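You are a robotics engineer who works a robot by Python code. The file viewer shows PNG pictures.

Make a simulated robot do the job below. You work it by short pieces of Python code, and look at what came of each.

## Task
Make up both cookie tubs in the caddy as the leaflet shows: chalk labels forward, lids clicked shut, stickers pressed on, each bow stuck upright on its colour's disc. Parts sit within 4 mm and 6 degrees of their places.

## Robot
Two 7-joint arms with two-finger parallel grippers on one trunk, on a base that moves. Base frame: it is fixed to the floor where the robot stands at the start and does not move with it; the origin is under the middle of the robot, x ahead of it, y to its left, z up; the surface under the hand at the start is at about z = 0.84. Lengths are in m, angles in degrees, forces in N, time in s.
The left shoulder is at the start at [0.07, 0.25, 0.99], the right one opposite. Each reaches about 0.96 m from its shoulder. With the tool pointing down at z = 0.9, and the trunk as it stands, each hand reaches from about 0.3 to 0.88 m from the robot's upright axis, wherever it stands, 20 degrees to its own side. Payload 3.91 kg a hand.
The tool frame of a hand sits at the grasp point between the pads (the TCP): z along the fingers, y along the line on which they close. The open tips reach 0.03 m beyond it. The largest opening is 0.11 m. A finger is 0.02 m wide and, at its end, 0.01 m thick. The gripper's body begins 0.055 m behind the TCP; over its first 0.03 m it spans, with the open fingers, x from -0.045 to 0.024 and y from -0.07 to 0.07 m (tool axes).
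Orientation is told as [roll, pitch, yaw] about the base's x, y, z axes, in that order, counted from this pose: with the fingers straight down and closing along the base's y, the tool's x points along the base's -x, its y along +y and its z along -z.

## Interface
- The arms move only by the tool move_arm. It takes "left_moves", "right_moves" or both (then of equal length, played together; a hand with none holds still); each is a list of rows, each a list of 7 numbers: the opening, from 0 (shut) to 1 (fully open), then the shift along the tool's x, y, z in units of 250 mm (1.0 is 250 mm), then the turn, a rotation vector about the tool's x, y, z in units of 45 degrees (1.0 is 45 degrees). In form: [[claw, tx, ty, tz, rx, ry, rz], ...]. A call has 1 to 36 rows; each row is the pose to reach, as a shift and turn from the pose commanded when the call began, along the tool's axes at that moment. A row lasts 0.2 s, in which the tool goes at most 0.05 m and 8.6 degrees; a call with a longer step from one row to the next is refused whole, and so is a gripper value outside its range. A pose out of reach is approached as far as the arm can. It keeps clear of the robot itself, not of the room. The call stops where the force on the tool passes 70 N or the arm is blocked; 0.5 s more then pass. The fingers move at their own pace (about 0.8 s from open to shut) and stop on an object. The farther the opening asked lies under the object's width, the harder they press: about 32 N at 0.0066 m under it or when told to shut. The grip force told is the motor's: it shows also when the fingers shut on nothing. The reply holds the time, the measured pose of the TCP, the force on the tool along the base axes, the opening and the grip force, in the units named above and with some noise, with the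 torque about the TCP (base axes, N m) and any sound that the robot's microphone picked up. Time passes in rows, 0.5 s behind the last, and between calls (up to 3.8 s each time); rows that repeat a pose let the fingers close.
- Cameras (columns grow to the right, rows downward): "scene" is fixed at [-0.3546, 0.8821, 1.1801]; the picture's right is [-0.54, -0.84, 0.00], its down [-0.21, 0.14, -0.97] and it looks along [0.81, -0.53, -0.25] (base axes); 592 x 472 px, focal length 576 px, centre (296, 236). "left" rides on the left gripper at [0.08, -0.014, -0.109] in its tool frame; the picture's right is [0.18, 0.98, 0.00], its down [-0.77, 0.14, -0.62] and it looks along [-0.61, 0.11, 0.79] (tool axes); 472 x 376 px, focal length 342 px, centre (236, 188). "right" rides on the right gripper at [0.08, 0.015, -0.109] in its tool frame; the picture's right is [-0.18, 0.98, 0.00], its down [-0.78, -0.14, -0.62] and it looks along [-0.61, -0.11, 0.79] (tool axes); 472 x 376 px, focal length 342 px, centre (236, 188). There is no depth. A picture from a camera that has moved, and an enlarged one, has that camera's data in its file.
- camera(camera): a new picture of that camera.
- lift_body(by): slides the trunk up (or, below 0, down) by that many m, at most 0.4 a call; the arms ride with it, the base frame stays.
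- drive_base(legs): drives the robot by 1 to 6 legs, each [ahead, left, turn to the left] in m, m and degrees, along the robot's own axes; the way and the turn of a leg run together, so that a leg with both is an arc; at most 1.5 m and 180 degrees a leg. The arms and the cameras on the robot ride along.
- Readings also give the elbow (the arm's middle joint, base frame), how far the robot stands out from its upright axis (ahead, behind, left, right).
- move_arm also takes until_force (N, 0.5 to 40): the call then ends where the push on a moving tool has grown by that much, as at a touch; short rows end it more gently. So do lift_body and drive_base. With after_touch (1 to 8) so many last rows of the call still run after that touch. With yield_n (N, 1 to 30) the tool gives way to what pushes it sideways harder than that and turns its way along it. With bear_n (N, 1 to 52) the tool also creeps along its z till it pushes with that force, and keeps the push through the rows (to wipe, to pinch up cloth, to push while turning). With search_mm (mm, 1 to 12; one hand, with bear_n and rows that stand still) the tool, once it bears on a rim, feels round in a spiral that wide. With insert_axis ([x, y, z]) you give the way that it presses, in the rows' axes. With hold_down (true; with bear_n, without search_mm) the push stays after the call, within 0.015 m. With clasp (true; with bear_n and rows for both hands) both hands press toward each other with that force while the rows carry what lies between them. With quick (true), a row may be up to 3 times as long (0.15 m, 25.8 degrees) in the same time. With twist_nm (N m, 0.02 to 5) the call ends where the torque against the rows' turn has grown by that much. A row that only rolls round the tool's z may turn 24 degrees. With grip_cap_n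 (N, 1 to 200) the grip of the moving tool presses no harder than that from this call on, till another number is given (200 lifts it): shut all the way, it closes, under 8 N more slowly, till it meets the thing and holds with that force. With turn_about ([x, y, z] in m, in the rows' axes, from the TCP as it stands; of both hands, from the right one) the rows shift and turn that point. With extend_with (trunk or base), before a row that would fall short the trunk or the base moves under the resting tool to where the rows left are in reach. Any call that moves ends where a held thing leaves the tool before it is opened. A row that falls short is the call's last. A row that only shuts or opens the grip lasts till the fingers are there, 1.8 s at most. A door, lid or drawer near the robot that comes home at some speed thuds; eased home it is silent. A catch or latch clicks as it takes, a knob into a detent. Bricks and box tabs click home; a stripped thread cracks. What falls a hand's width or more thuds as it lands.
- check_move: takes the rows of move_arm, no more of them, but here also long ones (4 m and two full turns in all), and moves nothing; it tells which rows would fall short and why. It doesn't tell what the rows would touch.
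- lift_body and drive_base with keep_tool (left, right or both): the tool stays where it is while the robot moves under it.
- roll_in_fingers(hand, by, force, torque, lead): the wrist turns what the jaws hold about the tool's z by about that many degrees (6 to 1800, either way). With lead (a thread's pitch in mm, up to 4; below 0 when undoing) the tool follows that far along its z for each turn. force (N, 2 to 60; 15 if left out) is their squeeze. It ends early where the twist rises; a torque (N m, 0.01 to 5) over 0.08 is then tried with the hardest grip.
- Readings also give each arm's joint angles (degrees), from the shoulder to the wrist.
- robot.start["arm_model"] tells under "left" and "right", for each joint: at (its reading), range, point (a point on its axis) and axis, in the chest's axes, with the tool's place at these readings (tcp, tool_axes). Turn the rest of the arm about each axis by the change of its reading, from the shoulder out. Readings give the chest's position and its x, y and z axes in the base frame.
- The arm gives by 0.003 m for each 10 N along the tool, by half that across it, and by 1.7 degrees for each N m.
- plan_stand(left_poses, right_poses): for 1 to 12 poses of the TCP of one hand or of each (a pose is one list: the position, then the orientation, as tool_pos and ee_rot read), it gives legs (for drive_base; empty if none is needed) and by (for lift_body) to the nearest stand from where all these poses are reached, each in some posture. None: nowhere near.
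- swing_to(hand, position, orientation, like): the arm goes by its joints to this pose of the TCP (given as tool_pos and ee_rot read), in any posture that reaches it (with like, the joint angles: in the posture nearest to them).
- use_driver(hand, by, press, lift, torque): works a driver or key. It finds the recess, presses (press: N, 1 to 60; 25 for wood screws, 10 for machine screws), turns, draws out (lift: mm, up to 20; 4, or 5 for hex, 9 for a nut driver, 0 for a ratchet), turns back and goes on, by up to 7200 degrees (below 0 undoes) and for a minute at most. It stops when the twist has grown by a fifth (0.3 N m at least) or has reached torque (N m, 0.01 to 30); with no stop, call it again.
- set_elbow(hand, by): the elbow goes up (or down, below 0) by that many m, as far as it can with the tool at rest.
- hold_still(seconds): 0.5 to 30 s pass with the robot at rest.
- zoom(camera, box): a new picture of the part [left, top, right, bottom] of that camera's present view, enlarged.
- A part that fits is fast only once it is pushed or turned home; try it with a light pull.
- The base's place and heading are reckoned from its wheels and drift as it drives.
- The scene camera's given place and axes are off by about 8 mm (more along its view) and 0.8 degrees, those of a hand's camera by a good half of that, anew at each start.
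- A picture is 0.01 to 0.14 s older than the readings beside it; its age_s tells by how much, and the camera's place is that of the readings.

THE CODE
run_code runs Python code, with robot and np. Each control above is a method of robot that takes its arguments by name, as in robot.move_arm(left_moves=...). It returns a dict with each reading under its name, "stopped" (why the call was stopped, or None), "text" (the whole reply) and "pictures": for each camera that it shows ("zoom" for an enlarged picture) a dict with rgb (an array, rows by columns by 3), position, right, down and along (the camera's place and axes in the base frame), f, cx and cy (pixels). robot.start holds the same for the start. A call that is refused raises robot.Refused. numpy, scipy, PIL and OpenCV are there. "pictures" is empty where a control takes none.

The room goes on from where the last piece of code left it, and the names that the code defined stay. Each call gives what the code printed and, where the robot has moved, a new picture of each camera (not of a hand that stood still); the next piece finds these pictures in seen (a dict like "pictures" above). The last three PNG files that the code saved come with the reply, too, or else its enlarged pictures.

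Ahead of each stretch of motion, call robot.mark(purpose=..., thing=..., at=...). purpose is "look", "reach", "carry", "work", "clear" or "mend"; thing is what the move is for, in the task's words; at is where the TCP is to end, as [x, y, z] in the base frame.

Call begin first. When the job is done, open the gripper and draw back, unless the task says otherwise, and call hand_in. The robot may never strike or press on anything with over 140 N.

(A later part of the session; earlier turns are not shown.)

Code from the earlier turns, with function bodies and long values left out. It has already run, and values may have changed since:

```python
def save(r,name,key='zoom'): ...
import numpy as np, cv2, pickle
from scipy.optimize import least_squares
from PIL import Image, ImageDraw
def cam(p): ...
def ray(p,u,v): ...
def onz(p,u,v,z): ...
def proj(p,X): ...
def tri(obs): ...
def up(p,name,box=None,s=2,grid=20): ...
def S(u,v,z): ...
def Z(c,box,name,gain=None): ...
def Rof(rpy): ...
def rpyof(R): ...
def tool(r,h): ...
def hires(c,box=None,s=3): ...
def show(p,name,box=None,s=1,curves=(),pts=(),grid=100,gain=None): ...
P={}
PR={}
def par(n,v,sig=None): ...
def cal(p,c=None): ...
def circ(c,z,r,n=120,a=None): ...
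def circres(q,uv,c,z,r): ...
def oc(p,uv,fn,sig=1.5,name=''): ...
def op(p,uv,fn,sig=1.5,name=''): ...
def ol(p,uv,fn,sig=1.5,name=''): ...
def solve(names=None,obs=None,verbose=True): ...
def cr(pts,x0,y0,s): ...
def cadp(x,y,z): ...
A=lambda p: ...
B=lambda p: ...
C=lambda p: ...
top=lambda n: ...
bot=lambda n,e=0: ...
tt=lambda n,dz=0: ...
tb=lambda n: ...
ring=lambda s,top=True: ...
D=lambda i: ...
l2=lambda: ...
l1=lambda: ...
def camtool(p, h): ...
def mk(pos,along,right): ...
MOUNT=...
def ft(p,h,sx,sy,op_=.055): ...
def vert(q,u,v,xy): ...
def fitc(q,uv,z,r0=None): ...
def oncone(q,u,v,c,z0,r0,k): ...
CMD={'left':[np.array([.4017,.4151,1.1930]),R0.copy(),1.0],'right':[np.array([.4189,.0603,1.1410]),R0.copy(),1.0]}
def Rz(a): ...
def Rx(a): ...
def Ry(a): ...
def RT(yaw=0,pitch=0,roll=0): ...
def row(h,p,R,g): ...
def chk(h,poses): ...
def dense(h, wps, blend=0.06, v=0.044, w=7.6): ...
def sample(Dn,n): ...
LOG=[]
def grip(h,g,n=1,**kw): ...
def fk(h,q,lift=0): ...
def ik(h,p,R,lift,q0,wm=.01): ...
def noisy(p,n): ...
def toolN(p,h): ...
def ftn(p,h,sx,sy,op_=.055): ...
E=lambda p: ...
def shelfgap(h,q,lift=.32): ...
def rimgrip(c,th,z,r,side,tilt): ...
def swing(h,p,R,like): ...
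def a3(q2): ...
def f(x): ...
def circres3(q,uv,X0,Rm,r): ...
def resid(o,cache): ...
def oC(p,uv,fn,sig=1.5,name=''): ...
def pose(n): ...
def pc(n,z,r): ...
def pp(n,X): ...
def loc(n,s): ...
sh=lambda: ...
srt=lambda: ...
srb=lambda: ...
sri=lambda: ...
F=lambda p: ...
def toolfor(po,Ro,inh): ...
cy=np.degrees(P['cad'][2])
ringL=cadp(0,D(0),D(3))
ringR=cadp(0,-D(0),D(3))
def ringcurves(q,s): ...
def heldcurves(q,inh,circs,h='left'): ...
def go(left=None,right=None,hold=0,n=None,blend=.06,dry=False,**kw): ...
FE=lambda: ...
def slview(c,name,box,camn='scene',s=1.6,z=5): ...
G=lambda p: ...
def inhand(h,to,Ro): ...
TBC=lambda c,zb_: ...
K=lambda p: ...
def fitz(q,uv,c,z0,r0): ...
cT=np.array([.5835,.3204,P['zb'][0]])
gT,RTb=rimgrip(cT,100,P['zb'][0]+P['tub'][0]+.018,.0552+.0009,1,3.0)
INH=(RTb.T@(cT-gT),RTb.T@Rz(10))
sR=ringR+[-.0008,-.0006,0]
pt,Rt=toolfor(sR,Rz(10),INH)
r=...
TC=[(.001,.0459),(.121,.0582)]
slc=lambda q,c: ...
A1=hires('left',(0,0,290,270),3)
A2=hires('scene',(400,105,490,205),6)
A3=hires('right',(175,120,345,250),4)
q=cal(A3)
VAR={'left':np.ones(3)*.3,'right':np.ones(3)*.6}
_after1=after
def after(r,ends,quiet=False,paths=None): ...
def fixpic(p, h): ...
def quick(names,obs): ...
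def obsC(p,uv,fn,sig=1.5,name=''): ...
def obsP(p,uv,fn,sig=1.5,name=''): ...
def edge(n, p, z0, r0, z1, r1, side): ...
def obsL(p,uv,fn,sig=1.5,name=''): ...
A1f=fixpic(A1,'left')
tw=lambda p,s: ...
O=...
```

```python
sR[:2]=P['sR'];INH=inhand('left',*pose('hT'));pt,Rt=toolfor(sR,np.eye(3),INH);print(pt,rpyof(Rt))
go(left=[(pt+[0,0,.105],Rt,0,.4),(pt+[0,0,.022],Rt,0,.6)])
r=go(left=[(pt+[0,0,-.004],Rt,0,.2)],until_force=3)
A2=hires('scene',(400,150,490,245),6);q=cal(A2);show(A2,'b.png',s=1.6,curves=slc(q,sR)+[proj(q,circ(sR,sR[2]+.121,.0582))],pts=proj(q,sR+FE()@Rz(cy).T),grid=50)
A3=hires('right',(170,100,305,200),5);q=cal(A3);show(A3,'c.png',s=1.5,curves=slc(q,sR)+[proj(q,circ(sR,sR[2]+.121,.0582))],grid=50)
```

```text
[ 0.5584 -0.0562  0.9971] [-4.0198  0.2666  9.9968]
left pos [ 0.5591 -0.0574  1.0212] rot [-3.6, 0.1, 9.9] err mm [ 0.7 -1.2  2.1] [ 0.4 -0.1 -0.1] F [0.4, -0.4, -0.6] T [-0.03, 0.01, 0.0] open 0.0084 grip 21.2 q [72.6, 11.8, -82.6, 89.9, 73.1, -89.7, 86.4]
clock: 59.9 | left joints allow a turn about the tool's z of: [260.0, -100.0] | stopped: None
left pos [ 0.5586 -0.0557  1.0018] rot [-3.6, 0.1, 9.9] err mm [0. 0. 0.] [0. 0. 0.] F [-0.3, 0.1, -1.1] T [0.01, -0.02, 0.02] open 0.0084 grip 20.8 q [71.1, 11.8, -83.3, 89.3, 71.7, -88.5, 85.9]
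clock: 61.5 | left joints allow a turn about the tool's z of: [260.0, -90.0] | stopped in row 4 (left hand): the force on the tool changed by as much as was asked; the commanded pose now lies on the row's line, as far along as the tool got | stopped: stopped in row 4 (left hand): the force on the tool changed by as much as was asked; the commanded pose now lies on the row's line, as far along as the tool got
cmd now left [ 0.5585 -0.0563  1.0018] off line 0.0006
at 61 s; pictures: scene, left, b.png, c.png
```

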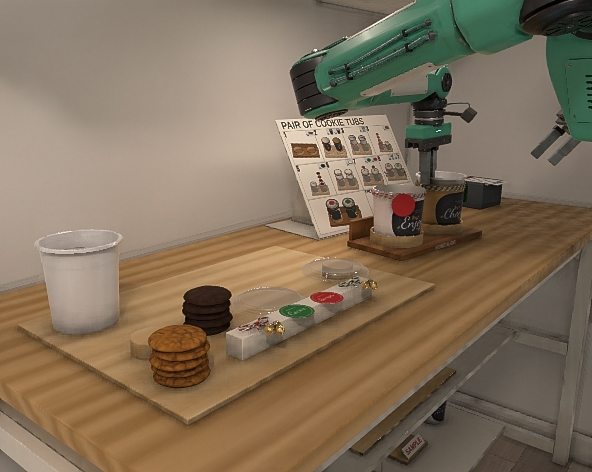

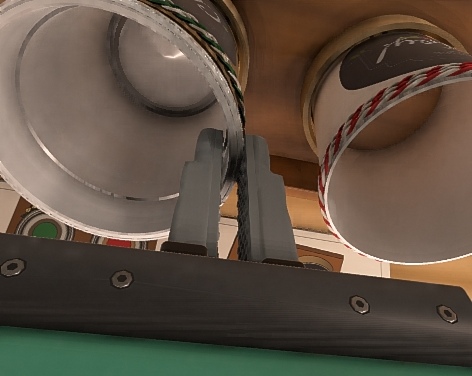

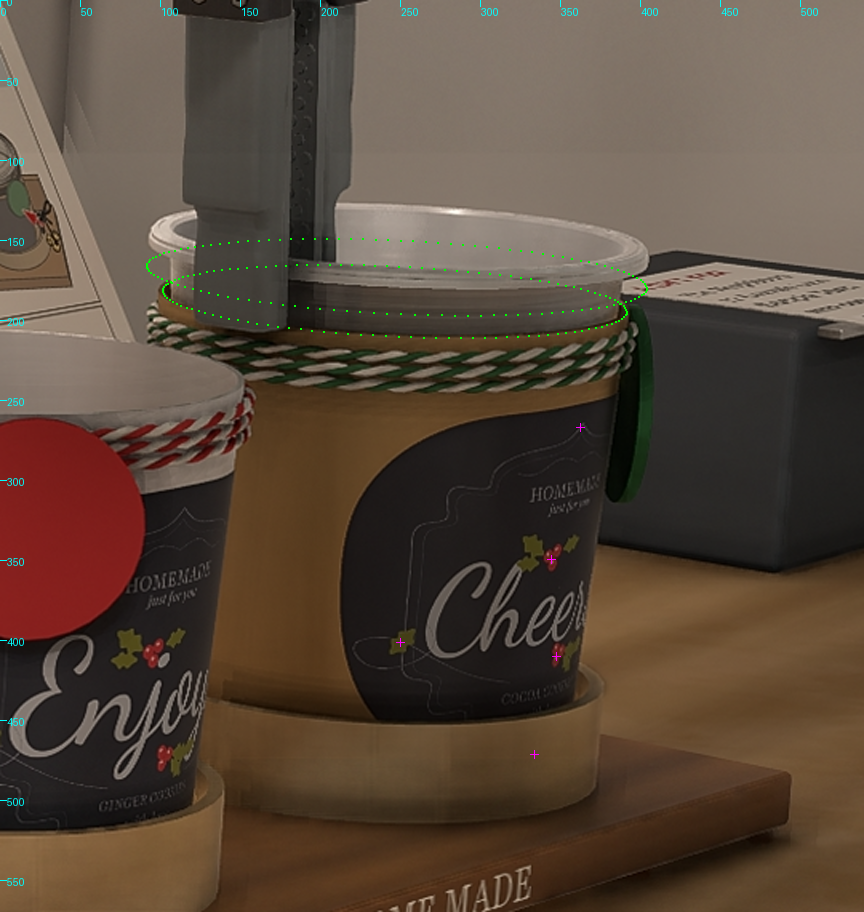

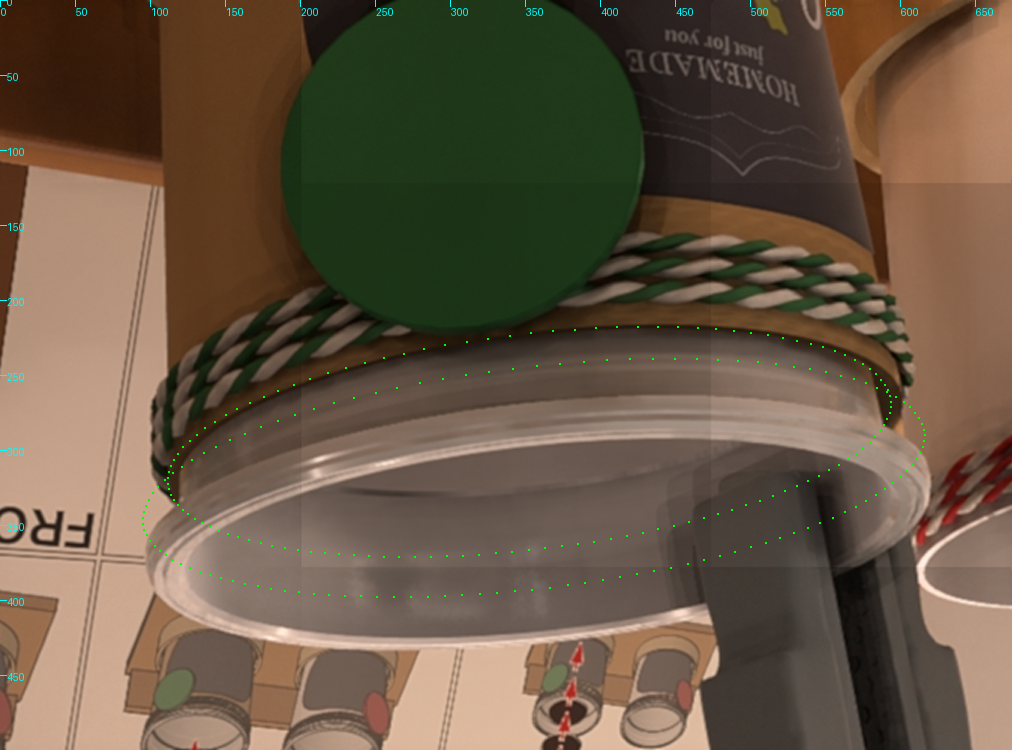

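```python
robot.mark(purpose='clear',thing='first tub',at=list(CMD['left'][0]+[0,0,.05]))
grip('left',.17)
A2=hires('scene',(400,150,490,245),6);q=cal(A2);show(A2,'b.png',s=1.6,curves=slc(q,sR)+[proj(q,circ(sR,sR[2]+.121,.0582))],pts=proj(q,sR+FE()@Rz(cy).T),grid=50)
```

```text
left pos [ 0.5584 -0.0561  1.0026] rot [-3.6, 0.2, 9.9] err mm [-0.1  0.2  0.8] [ 0.4  0.  -0.1] F [1.2, -0.6, 0.2] T [0.02, -0.04, 0.0] open 0.0183 grip 0.0 q [71.1, 11.8, -83.3, 89.3, 71.8, -88.6, 85.9]
clock: 62.0 | left joints allow a turn about the tool's z of: [260.0, -90.0] | stopped: None
at 62 s; pictures: scene, left, b.png
```

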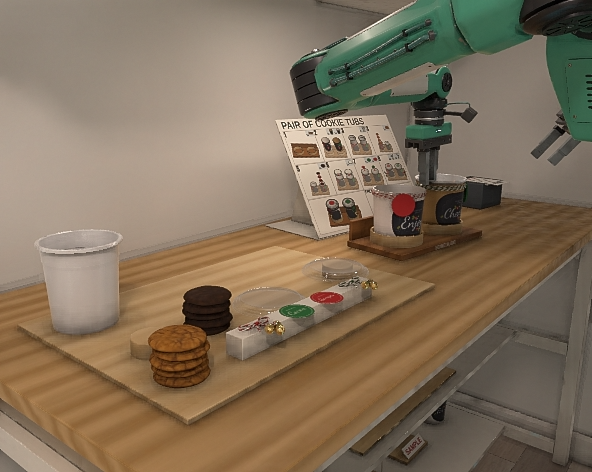

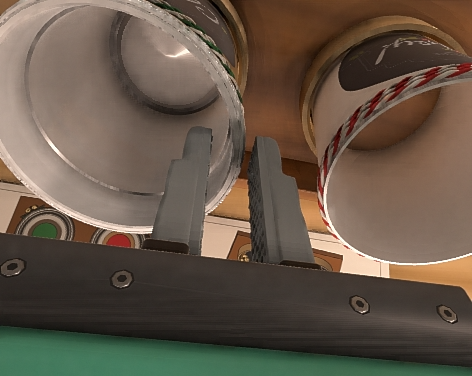

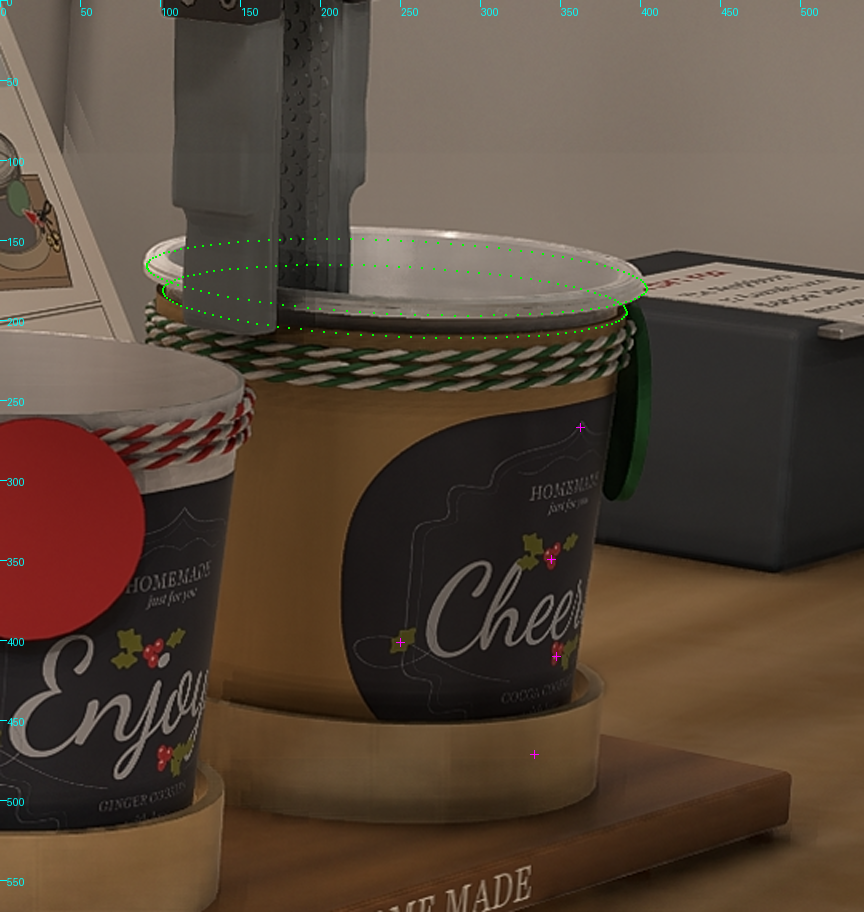

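```python
gT,RTa=rimgrip(P['tubA'],280,P['zb'][0]+P['tub'][0]+.021,.0552+.0009,-1,4.0);preT=gT-RTa[:,2]*.045
p0,Rc,_=CMD['left'];up_=p0-Rc[:,2]*.06
print(chk('left',[(up_,Rc),((.50,.3,1.06),RT(10)),(preT,RTa),(gT,RTa),(gT+[0,0,.08],RTa),((.45,.2,1.125),RTa),((.55,-.01,1.125),RTa),((.55,-.01,1.0),RTa)]))
cook=np.array([.232,.661,.925])
print(chk('left',[(up_,Rc),((.45,.3,1.05),RT(10)),(cook+[0,0,.08],RT(10)),(cook,RT(10)),(cook+[0,0,.12],RT(10)),((.54,.045,1.05),RT(10)),((.54,.045,.96),RT(10))]))
```

```text
every row is in reach
every row is in reach
at 62 s; pictures: scene
```

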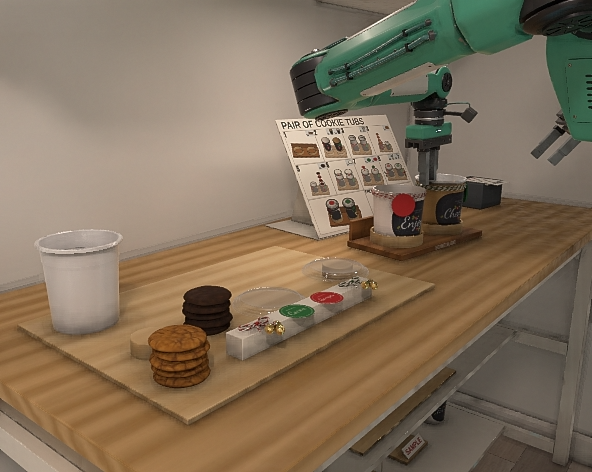

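```python
robot.mark(purpose='reach',thing='second tub',at=list(gT))
r=go(left=[(up_,Rc,.17,.7),((.50,.3,1.06),RT(10),.16),(preT+[0,-.03,.015],RTa,.16),(preT,RTa,.16,.6)],blend=.03);print(r['left_elbow'])
A1=fixpic(hires('left',(180,0,472,270),3),'left');q=cal(A1);show(A1,'a.png',s=1.3,curves=[proj(q,x) for x in TBC(P['tubA'],P['zb'][0])],grid=50)
A2=hires('scene',(25,190,145,340),5);q=cal(A2);t,R=CMD['left'][:2]
tips=lambda h,w:[CMD[h][0]+CMD[h][1]@np.array([sx*.0096,sy*w/2,.03]) for sx in(1,-1) for sy in(1,-1)]
show(A2,'b.png',s=1.5,curves=[proj(q,x) for x in TBC(P['tubA'],P['zb'][0])],pts=proj(q,tips('left',.0176)),grid=50)
```

```text
left pos [0.4668 0.6593 1.0374] rot [3.9, 0.0, 10.1] err mm [-1.2  0.8 -0.7] [-0.1 -0.   0.1] F [-0.2, 0.2, 0.0] T [0.02, -0.04, 0.0] open 0.0183 grip 0.0 q [61.9, 87.8, -72.8, 91.5, 84.8, -79.9, 14.4]
clock: 67.3 | left joints allow a turn about the tool's z of: [180.0, -150.0] | stopped: None
[0.1037, 0.6472, 1.2974]
at 67 s; pictures: scene, left, a.png, b.png
```

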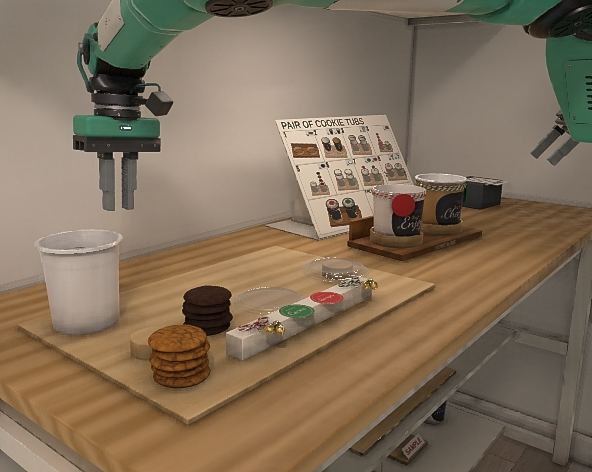

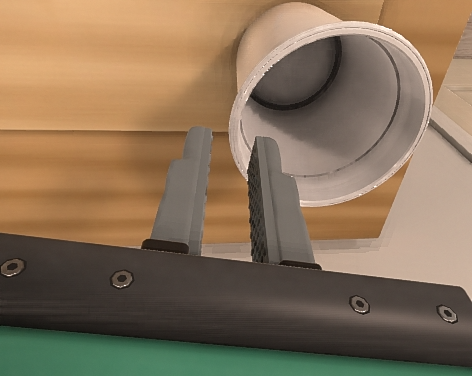

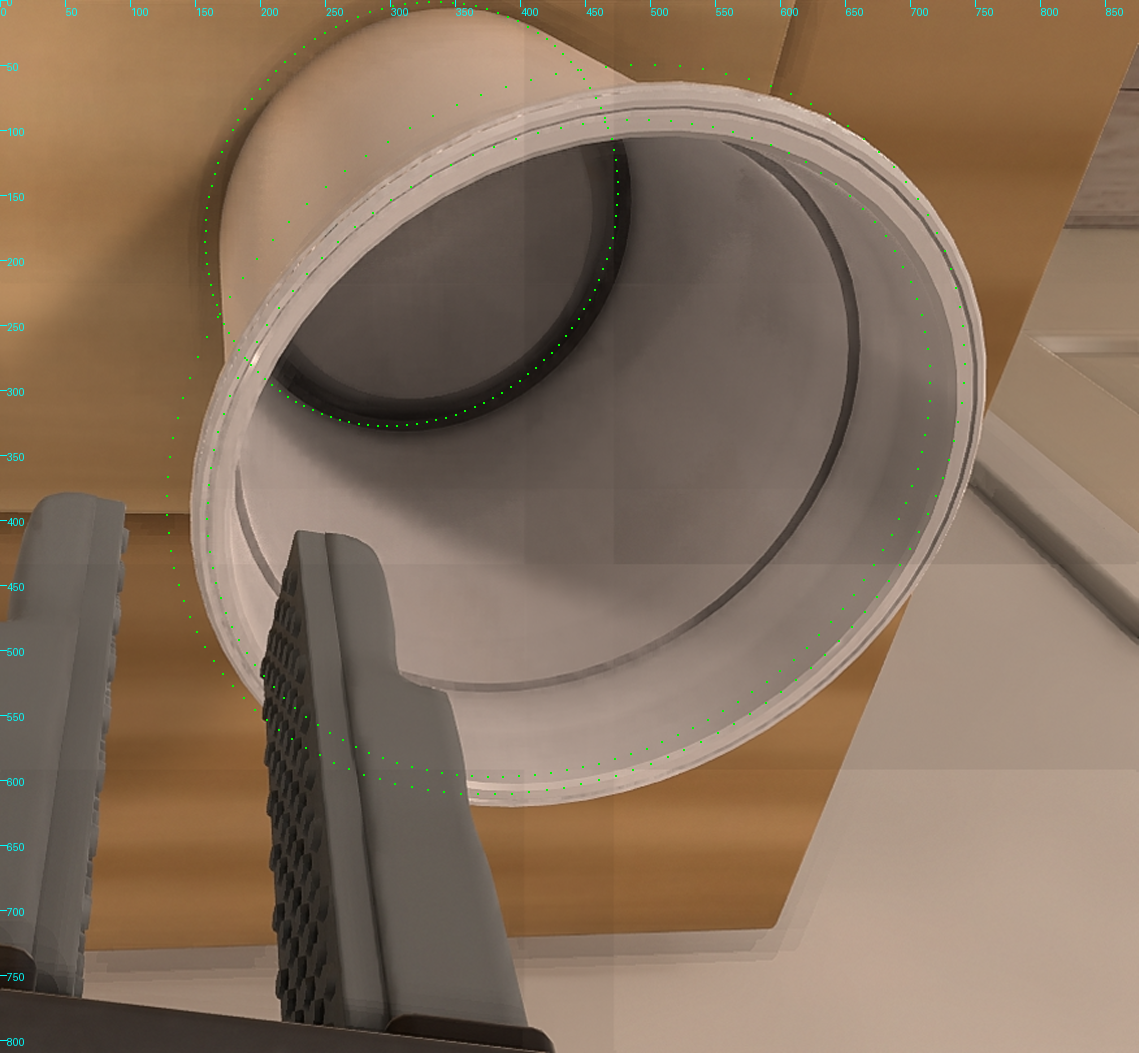

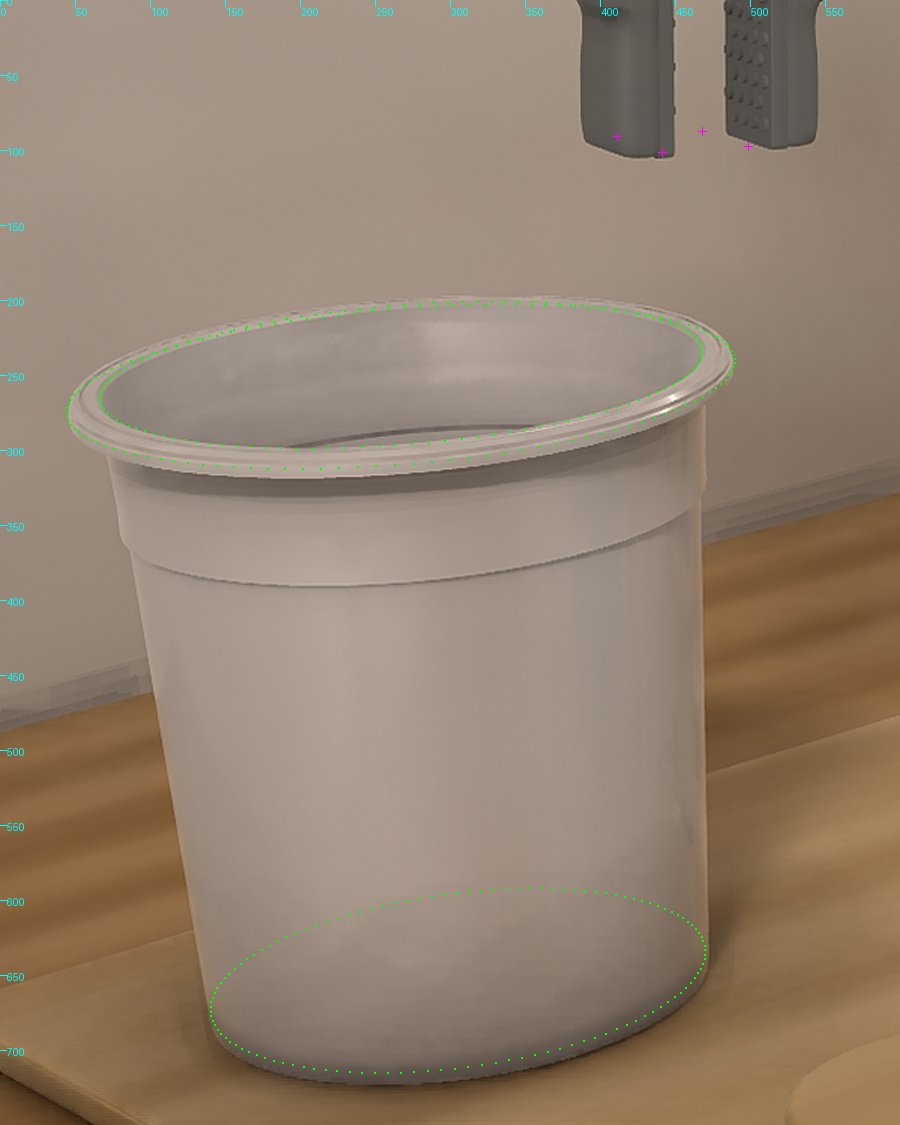

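```python
par('k1',[0,0,0],.05);KI={'scene':0,'left':1,'right':2}
_res1=resid
def und(p,uv):
    k=P['k1'][KI[p['cam']]];c=np.array([p['cx'],p['cy']]);x=(uv-c)/p['f'];return c+x*(1+k*(x*x).sum(1,keepdims=True))*p['f']
def resid(o,cache): return _res1((o[0],o[1],und(o[1],o[2]))+o[3:],cache)
noisy(A1,'TA1')
uvA=K([(190,520),(240,330),(400,165),(560,98),(680,82),(860,135),(986,380),(915,590),(750,745),(520,807),(225,655)])
oc(A1,uvA,tt('tubA',.003),2.5,'tubA4');oc(A1,K([(219,250),(290,85),(440,8)]),tb('tubA'),2.5,'tubAb4')
oc(A2,F([(68,410),(734,362)]),tt('tubA',.0025),1.5,'tubAs');oc(A2,F([(300,1072),(400,1084),(600,1044)]),tb('tubA'),1.5,'tubAbs')
op(A2,F([(675,157)]),ftn(A1,'left',1,1,.0101),1.5,'sf2');op(A2,F([(772,149)]),ftn(A1,'left',1,-1,.0101),1.5,'sf2');op(A2,F([(727,133)]),ftn(A1,'left',-1,-1,.0101),1.5,'sf2')
import copy;P0=copy.deepcopy(P)
solve();print({k:P[k] for k in P if k.startswith('_')})
```

```text
scene [-0.0005 -0.0018 -0.0053  0.0034  0.0008  0.0085] +- [0.0018 0.0016 0.0022 0.0014 0.0018 0.0013]
left [ 0.0021 -0.0031  0.0016 -0.0077 -0.0001 -0.0032] +- [0.0005 0.0006 0.0009 0.0021 0.0024 0.0019]
right [-0.0016  0.0013 -0.0023 -0.0023 -0.0013  0.0067] +- [0.0005 0.0007 0.001  0.0025 0.0024 0.0019]
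zt [0.8434] +- [0.0011]
zb [0.849] +- [0.001]
slW [0.4993 0.5854] +- [0.0007 0.0007]
slB [0.5413 0.4524] +- [0.0008 0.0006]
sl [0.1152 0.0542 0.0475] +- [0.0003 0.0002 0.0001]
tubB [0.5833 0.3194] +- [0.001  0.0007]
tubA [0.4579 0.7181] +- [0.0008 0.0009]
tub [0.1235 0.0584 0.0459] +- [0.0005 0.0002 0.0004]
cad [ 0.5544 -0.0324  0.1717] +- [0.0007 0.0006 0.0023]
cadd [0.0776 0.0568 0.0371 0.0127 0.0745 0.1531 0.0737] +- [0.0002 0.0002 0.0006 0.0007 0.0005 0.0004 0.0008]
lid1 [0.3819 0.4554] +- [0.0009 0.0007]
lid2 [0.4274 0.2924 0.0126] +- [0.001  0.0008 0.0009]
lidr [0.0594] +- [0.0004]
bW [0.4487 0.5746 0.9098] +- [0.0007 0.0007 0.001 ]
bB [0.4906 0.4418 0.9096] +- [0.0009 0.0006 0.0012]
b2W [0.4525 0.5673 0.8848] +- [0.0007 0.0007 0.001 ]
b2B [0.4945 0.4343 0.8847] +- [0.0009 0.0007 0.0012]
lfB [0.4979 0.4785 0.8915] +- [0.0008 0.0007 0.001 ]
tip [0.0096 0.0301] +- [0.0002 0.0008]
hW [ 0.3765  0.517   0.9485 -0.0259 -0.005   0.2606] +- [0.0009 0.0007 0.0009 0.003  0.0027 0.0071]
hB [ 0.5684 -0.1094  0.8962 -0.0052 -0.001   0.1151] +- [0.0007 0.0007 0.0009 0.003  0.0027 0.0084]
hT [ 0.5668 -0.1096  0.9816 -0.      0.     -0.    ] +- [0.02   0.02   0.02   0.1    0.1    0.0001]
tw [0.0459 0.0512] +- [0.001 0.001]
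sR [ 0.5668 -0.1096] +- [0.002 0.002]
k1 [0.006  0.005  0.0154] +- [0.0123 0.0069 0.0113]
big: [('slW', 'left', np.float64(4.6)), ('slBb', 'left', np.float64(3.7)), ('tubBb', 'left', np.float64(5.9)), ('rL', 'right', np.float64(3.0)), ('lid2', 'left', np.float64(5.3)), ('rL3', 'right', np.float64(4.1)), ('slB3', 'left', np.float64(5.0)), ('slBb3', 'left', np.float64(6.7)), ('lid2', 'left', np.float64(4.8)), ('tubA3', 'left', np.float64(7.2)), ('bt', 'left', np.float64(5.1)), ('rRl', 'left', np.float64(10.0)), ('tubA4', 'left', np.float64(5.1))] rms 0.7753726828173598
{'_HL': array([-0.    ,  0.0002, -0.0003,  0.0003, -0.0001, -0.0007]), '_HR': array([ 0.001 ,  0.0005, -0.0003, -0.0007, -0.0019, -0.0001]), '_HR3': array([-0.0004,  0.0008, -0.0003, -0.0012,  0.001 ,  0.0009]), '_HL3': array([-0.    ,  0.0002,  0.0005,  0.0012,  0.0005, -0.    ]), '_IH': array([-0.0001, -0.    ,  0.0002,  0.0003, -0.0001,  0.    ]), '_B1': array([ 0.0007, -0.0008,  0.0009, -0.0002, -0.0012, -0.0002]), '_B3': array([-0.0005,  0.0003,  0.    ,  0.0005,  0.0004,  0.0013]), '_T3': array([ 0.,  0., -0., -0.,  0.,  0.]), '_T1': array([-0.,  0., -0.,  0.,  0.,  0.]), '_TA1': array([-0.0004, -0.0017, -0.0006, -0.0039,  0.0007, -0.    ])}
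at 67 s; pictures: none, as the robot has not moved
```

```python
resid=_res1;del P['k1'];del PR['k1']
def raw(p): q=dict(p);q.pop('id',None);return cal(q)
q=raw(A1)
s=least_squares(lambda x:circres(q,uvA,x[:2],x[2],.0584),[.458,.718,.97]);print(s.x,np.abs(s.fun).max())
cT=np.r_[s.x[:2],s.x[2]+.003-.1235]
gT,RTa=rimgrip(cT,280,cT[2]+.1235+.020,.0552+.0007,-1,4.0);print(gT)
go(left=[(gT,RTa,.16,.5)]);grip('left',0)
q=Z('scene',(25,205,175,335),'a.png')
```

```text
[0.4585 0.7203 0.9713] 3.7748359479223033
[0.4682 0.6653 0.9943]
left pos [0.4673 0.6662 0.9941] rot [3.9, 0.0, 10.1] err mm [-0.9  0.9 -0.2] [-0.1 -0.   0.1] F [-0.1, 0.6, -0.3] T [0.04, 0.0, -0.01] open 0.0183 grip 0.0 q [58.4, 86.1, -74.7, 88.6, 84.4, -74.4, 13.5]
clock: 68.5 | left joints allow a turn about the tool's z of: [180.0, -150.0] | stopped: None
left pos [0.4673 0.6648 0.9951] rot [3.9, 0.1, 10.1] err mm [-0.8 -0.7  0.9] [-0.1  0.1  0.1] F [-0.5, -0.7, 0.5] T [-0.05, 0.01, 0.02] open 0.0084 grip 20.4 q [58.4, 86.1, -74.6, 88.6, 84.4, -74.6, 13.5]
clock: 69.5 | left joints allow a turn about the tool's z of: [180.0, -150.0] | stopped: None
at 69 s; pictures: scene, left, a.png
```

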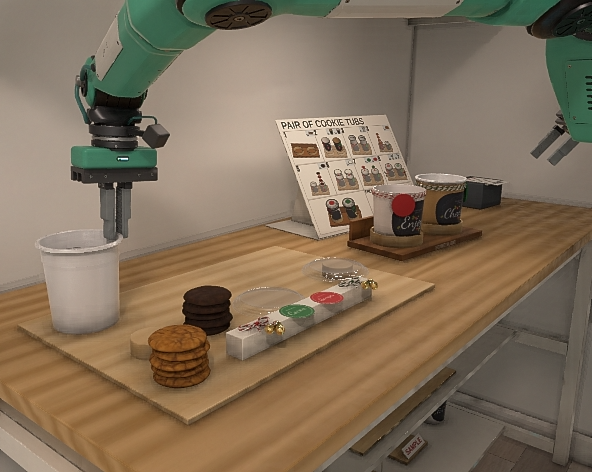

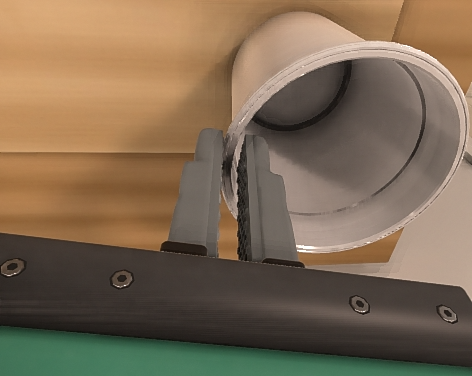

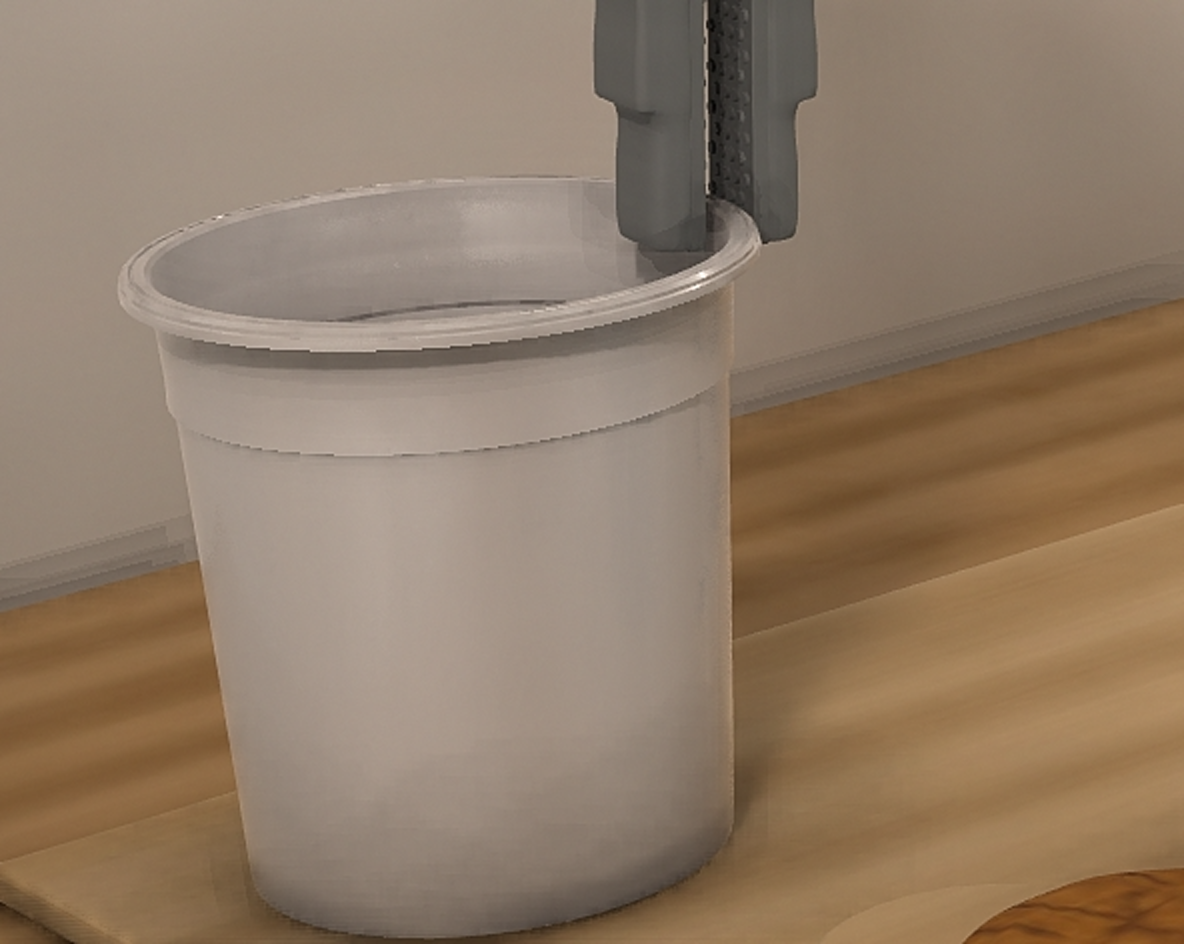

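```python
INH=(RTa.T@(cT-gT),RTa.T@Rz(10));sL=cadp(0,D(0),D(3))
pt,Rt=toolfor(sL,Rz(10),INH);print(pt,sL)
robot.mark(purpose='carry',thing='second tub',at=list(pt))
r=go(left=[(gT+[0,0,.06],RTa,0,.6),((.44,.42,1.08),Rt,0),((.48,.16,1.13),Rt,0),(pt+[0,0,.129],Rt,0,.7)],blend=.04);print(r['left_elbow'])
TC=[(.001,.0456),(.1205,.0584)]
A1=fixpic(hires('left',(182,0,472,270),3),'left');q=cal(A1);show(A1,'a.png',s=1.3,curves=slc(q,sL)+heldcurves(q,INH,TC),grid=50)
A2=hires('scene',(355,105,445,210),6);q=cal(A2);show(A2,'b.png',s=1.6,curves=slc(q,sL)+heldcurves(q,INH,TC),grid=50)
A3=hires('right',(270,120,400,250),5);q=cal(A3);show(A3,'c.png',s=1.5,curves=slc(q,sL)+heldcurves(q,INH,TC),grid=50)
```

```text
[ 0.5508 -0.0111  0.9996] [0.5411 0.044  0.8561]
left pos [ 0.5525 -0.0116  1.1288] rot [4.1, 0.0, 10.0] err mm [ 1.7 -0.5  0.2] [0.1 0.  0. ] F [0.4, 0.0, -0.3] T [-0.04, -0.04, 0.04] open 0.0084 grip 19.7 q [86.2, 15.2, -83.8, 94.6, 86.5, -99.3, 89.1]
clock: 74.9 | left joints allow a turn about the tool's z of: [260.0, -80.0] | stopped: None
[0.4622, 0.3337, 1.2866]
at 75 s; pictures: scene, left, a.png, b.png, c.png
```

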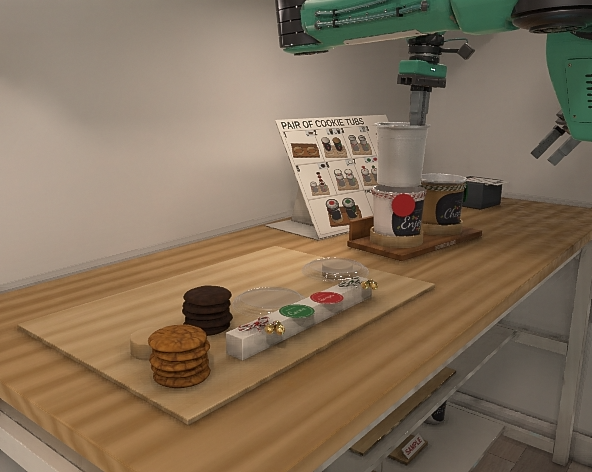

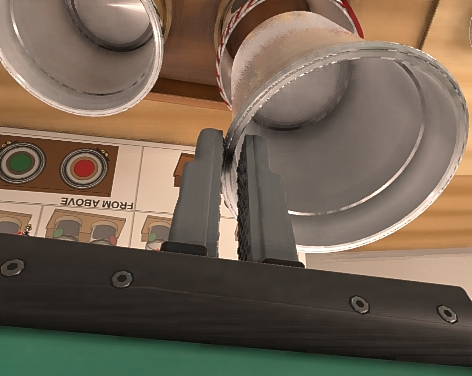

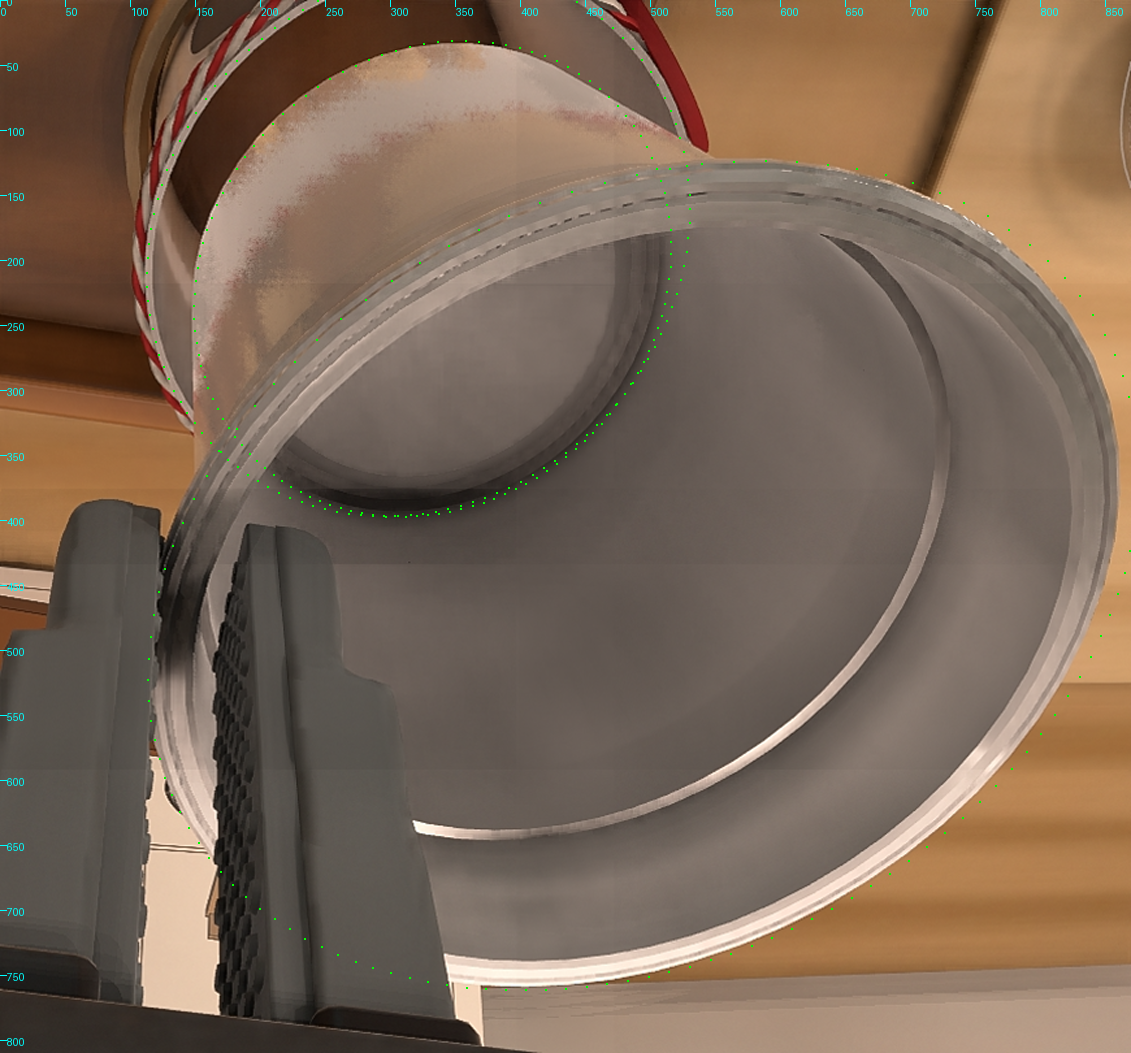

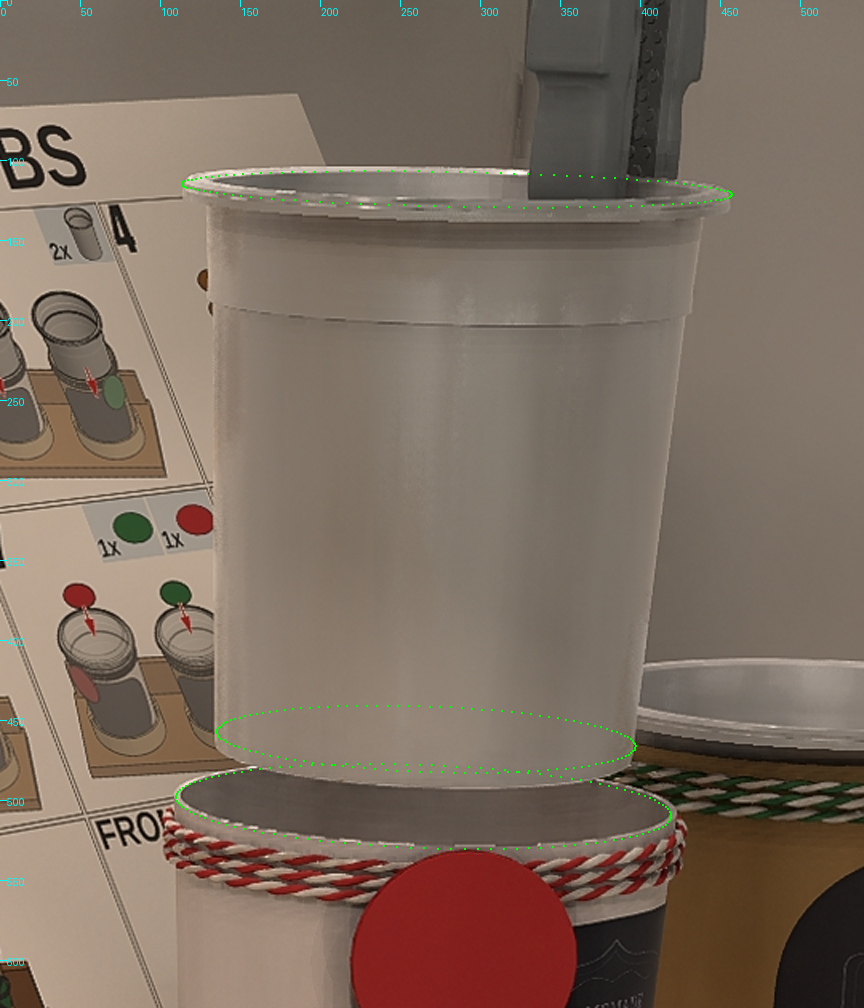

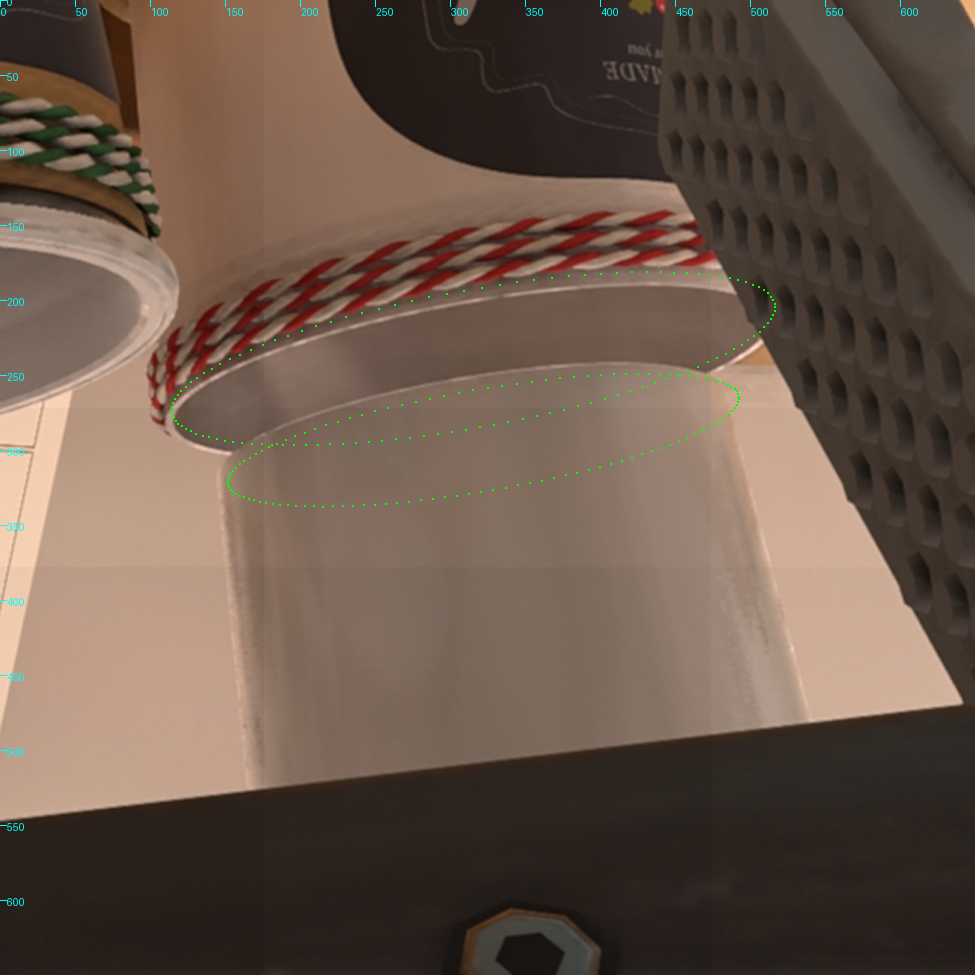

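```python
LF2=hires('left',(0,135,140,245),6);Image.fromarray(LF2['rgb'][::-1,::-1]).resize((1260,990),Image.BICUBIC).save('c.png')
go(left=[(pt+[0,0,.022],Rt,0,.6)])
r=go(left=[(pt+[0,0,-.004],Rt,0,.2)],until_force=3)
A2=hires('scene',(355,160,445,255),6);q=cal(A2);show(A2,'b.png',s=1.6,curves=slc(q,sL)+[proj(q,circ(sL,sL[2]+.121,.0582))],pts=proj(q,sL+FE()@Rz(cy).T),grid=50)
```

```text
left pos [ 0.5511 -0.0116  1.0213] rot [4.1, 0.0, 10.0] err mm [ 0.3 -0.5 -0.3] [0.1 0.  0. ] F [-0.6, 0.7, -0.3] T [-0.03, 0.01, -0.03] open 0.0084 grip 20.4 q [78.1, 15.1, -89.7, 92.8, 78.1, -91.7, 88.0]
clock: 76.6 | left joints allow a turn about the tool's z of: [260.0, -90.0] | stopped: None
left pos [ 0.5514 -0.0119  1.0026] rot [4.1, 0.0, 10.0] err mm [0. 0. 0.] [0. 0. 0.] F [-0.4, 0.0, -0.6] T [-0.04, 0.0, 0.02] open 0.0084 grip 20.1 q [77.6, 14.9, -91.3, 92.0, 77.6, -90.0, 87.8]
clock: 78.3 | left joints allow a turn about the tool's z of: [260.0, -90.0] | stopped in row 5 (left hand): the force on the tool changed by as much as was asked; the commanded pose now lies on the row's line, as far along as the tool got | stopped: stopped in row 5 (left hand): the force on the tool changed by as much as was asked; the commanded pose now lies on the row's line, as far along as the tool got
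cmd now left [ 0.5508 -0.0111  1.0026] off line 0.001
at 78 s; pictures: scene, left, c.png, b.png
```

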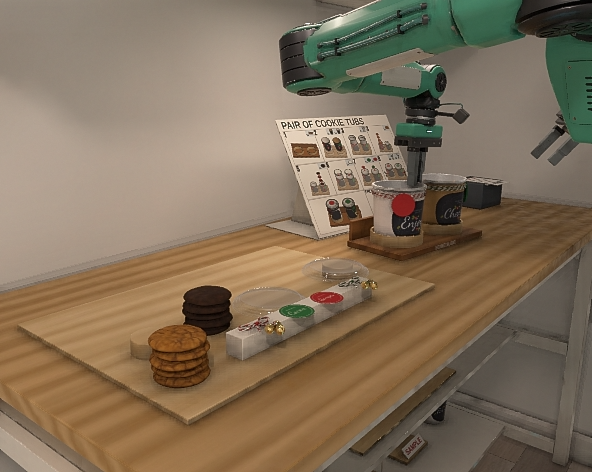

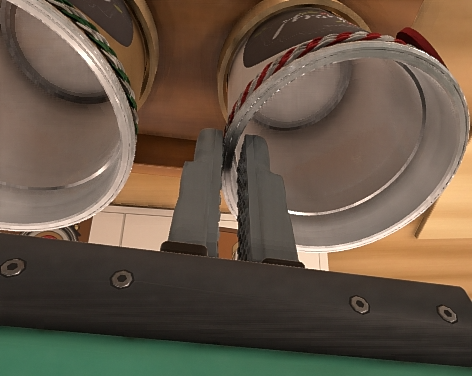

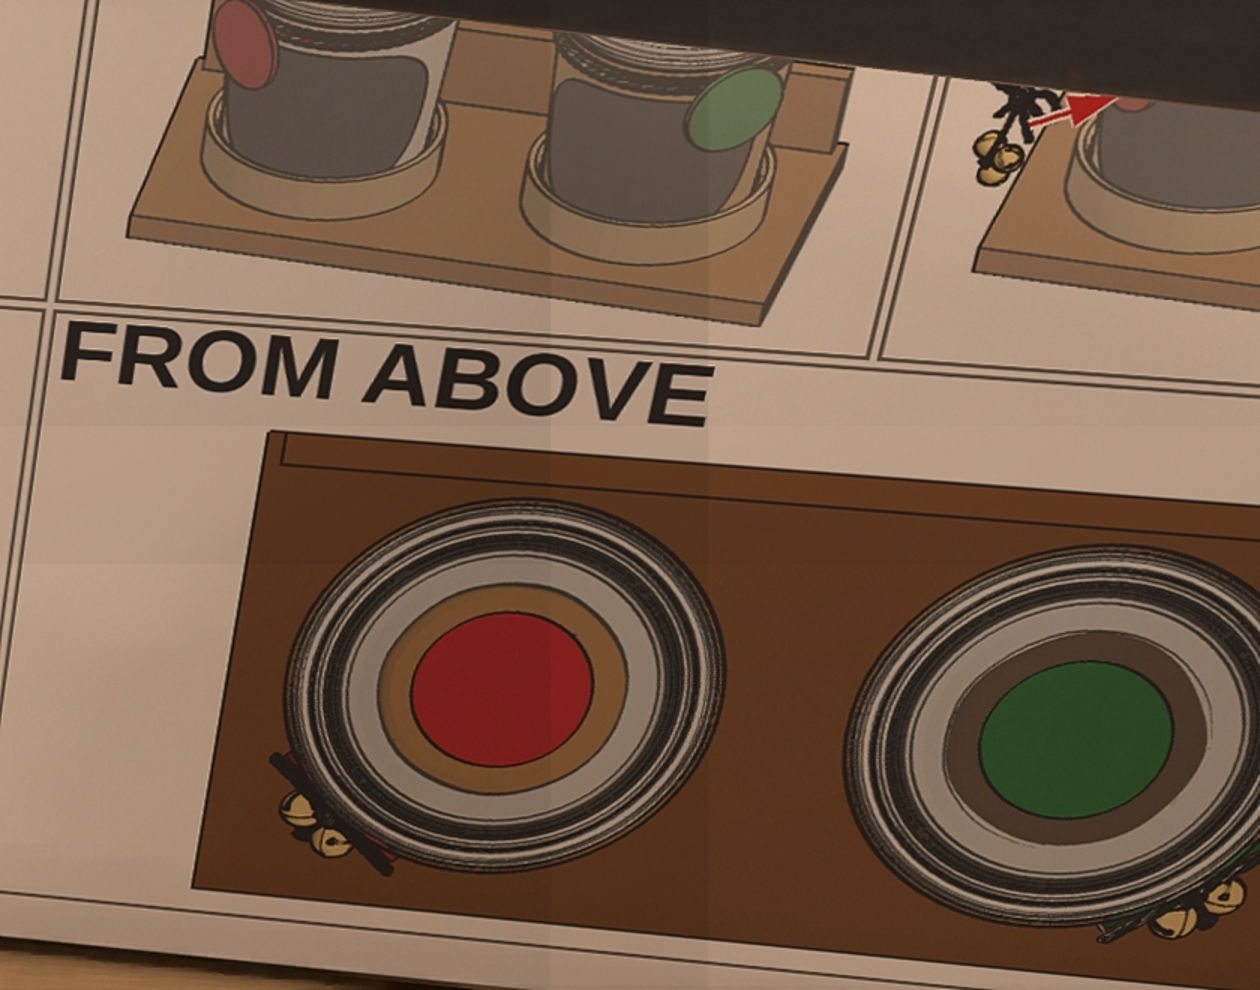

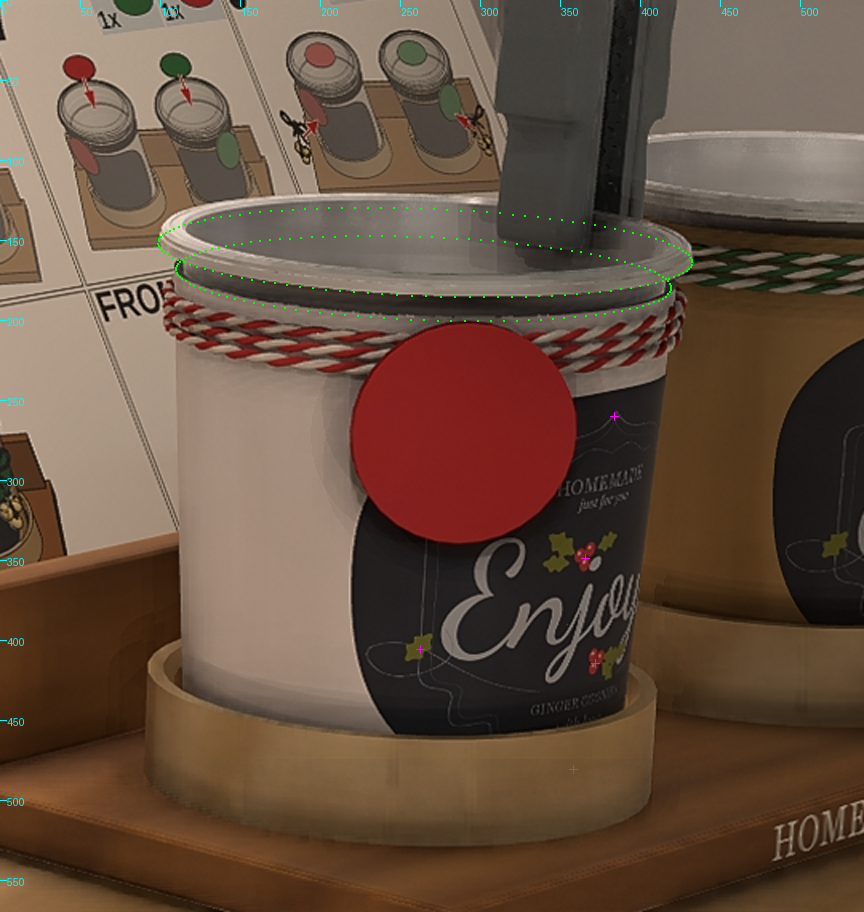

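```python
robot.mark(purpose='clear',thing='second tub',at=list(CMD['left'][0]+[0,0,.05]))
grip('left',.16)
p0,Rc,_=CMD['left'];RC=RT(10);cg=np.array([.231,.666,.975])
robot.mark(purpose='reach',thing='ginger cookie',at=[.231,.666,.926])
r=go(left=[(p0-Rc[:,2]*.055,Rc,.16,.7),((.42,.25,1.05),RC,.5),(cg+[.02,-.05,.03],RC,.78),(cg,RC,.78,.6)],blend=.025);print(r['left_elbow'])
A1=fixpic(hires('left',(100,0,380,260),3),'left');show(A1,'a.png',s=1.4,grid=50)
A2=hires('scene',(125,255,245,395),5);q=cal(A2);show(A2,'b.png',s=1.5,pts=proj(q,tips('left',.088)),grid=50)
```

```text
left pos [ 0.5516 -0.0102  1.003 ] rot [4.2, 0.1, 10.0] err mm [0.8 0.9 0.4] [ 0.2  0.1 -0. ] F [0.6, 0.6, -0.7] T [-0.01, 0.0, 0.02] open 0.0172 grip 0.1 q [77.6, 15.0, -91.2, 92.1, 77.6, -90.0, 87.7]
clock: 78.8 | left joints allow a turn about the tool's z of: [260.0, -90.0] | stopped: None
left pos [0.2309 0.6668 0.9766] rot [-0.3, 0.0, 9.9] err mm [-0.1  0.8  1.6] [-0.3 -0.1 -0.1] F [0.6, -0.1, 0.5] T [-0.06, -0.03, -0.03] open 0.0859 grip 0.1 q [70.4, 116.5, -102.6, 111.2, 87.6, -58.7, 4.3]
clock: 84.3 | left joints allow a turn about the tool's z of: [170.0, -160.0] | stopped: None
[-0.0843, 0.6157, 1.3609]
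at 84 s; pictures: scene, left, a.png, b.png
```

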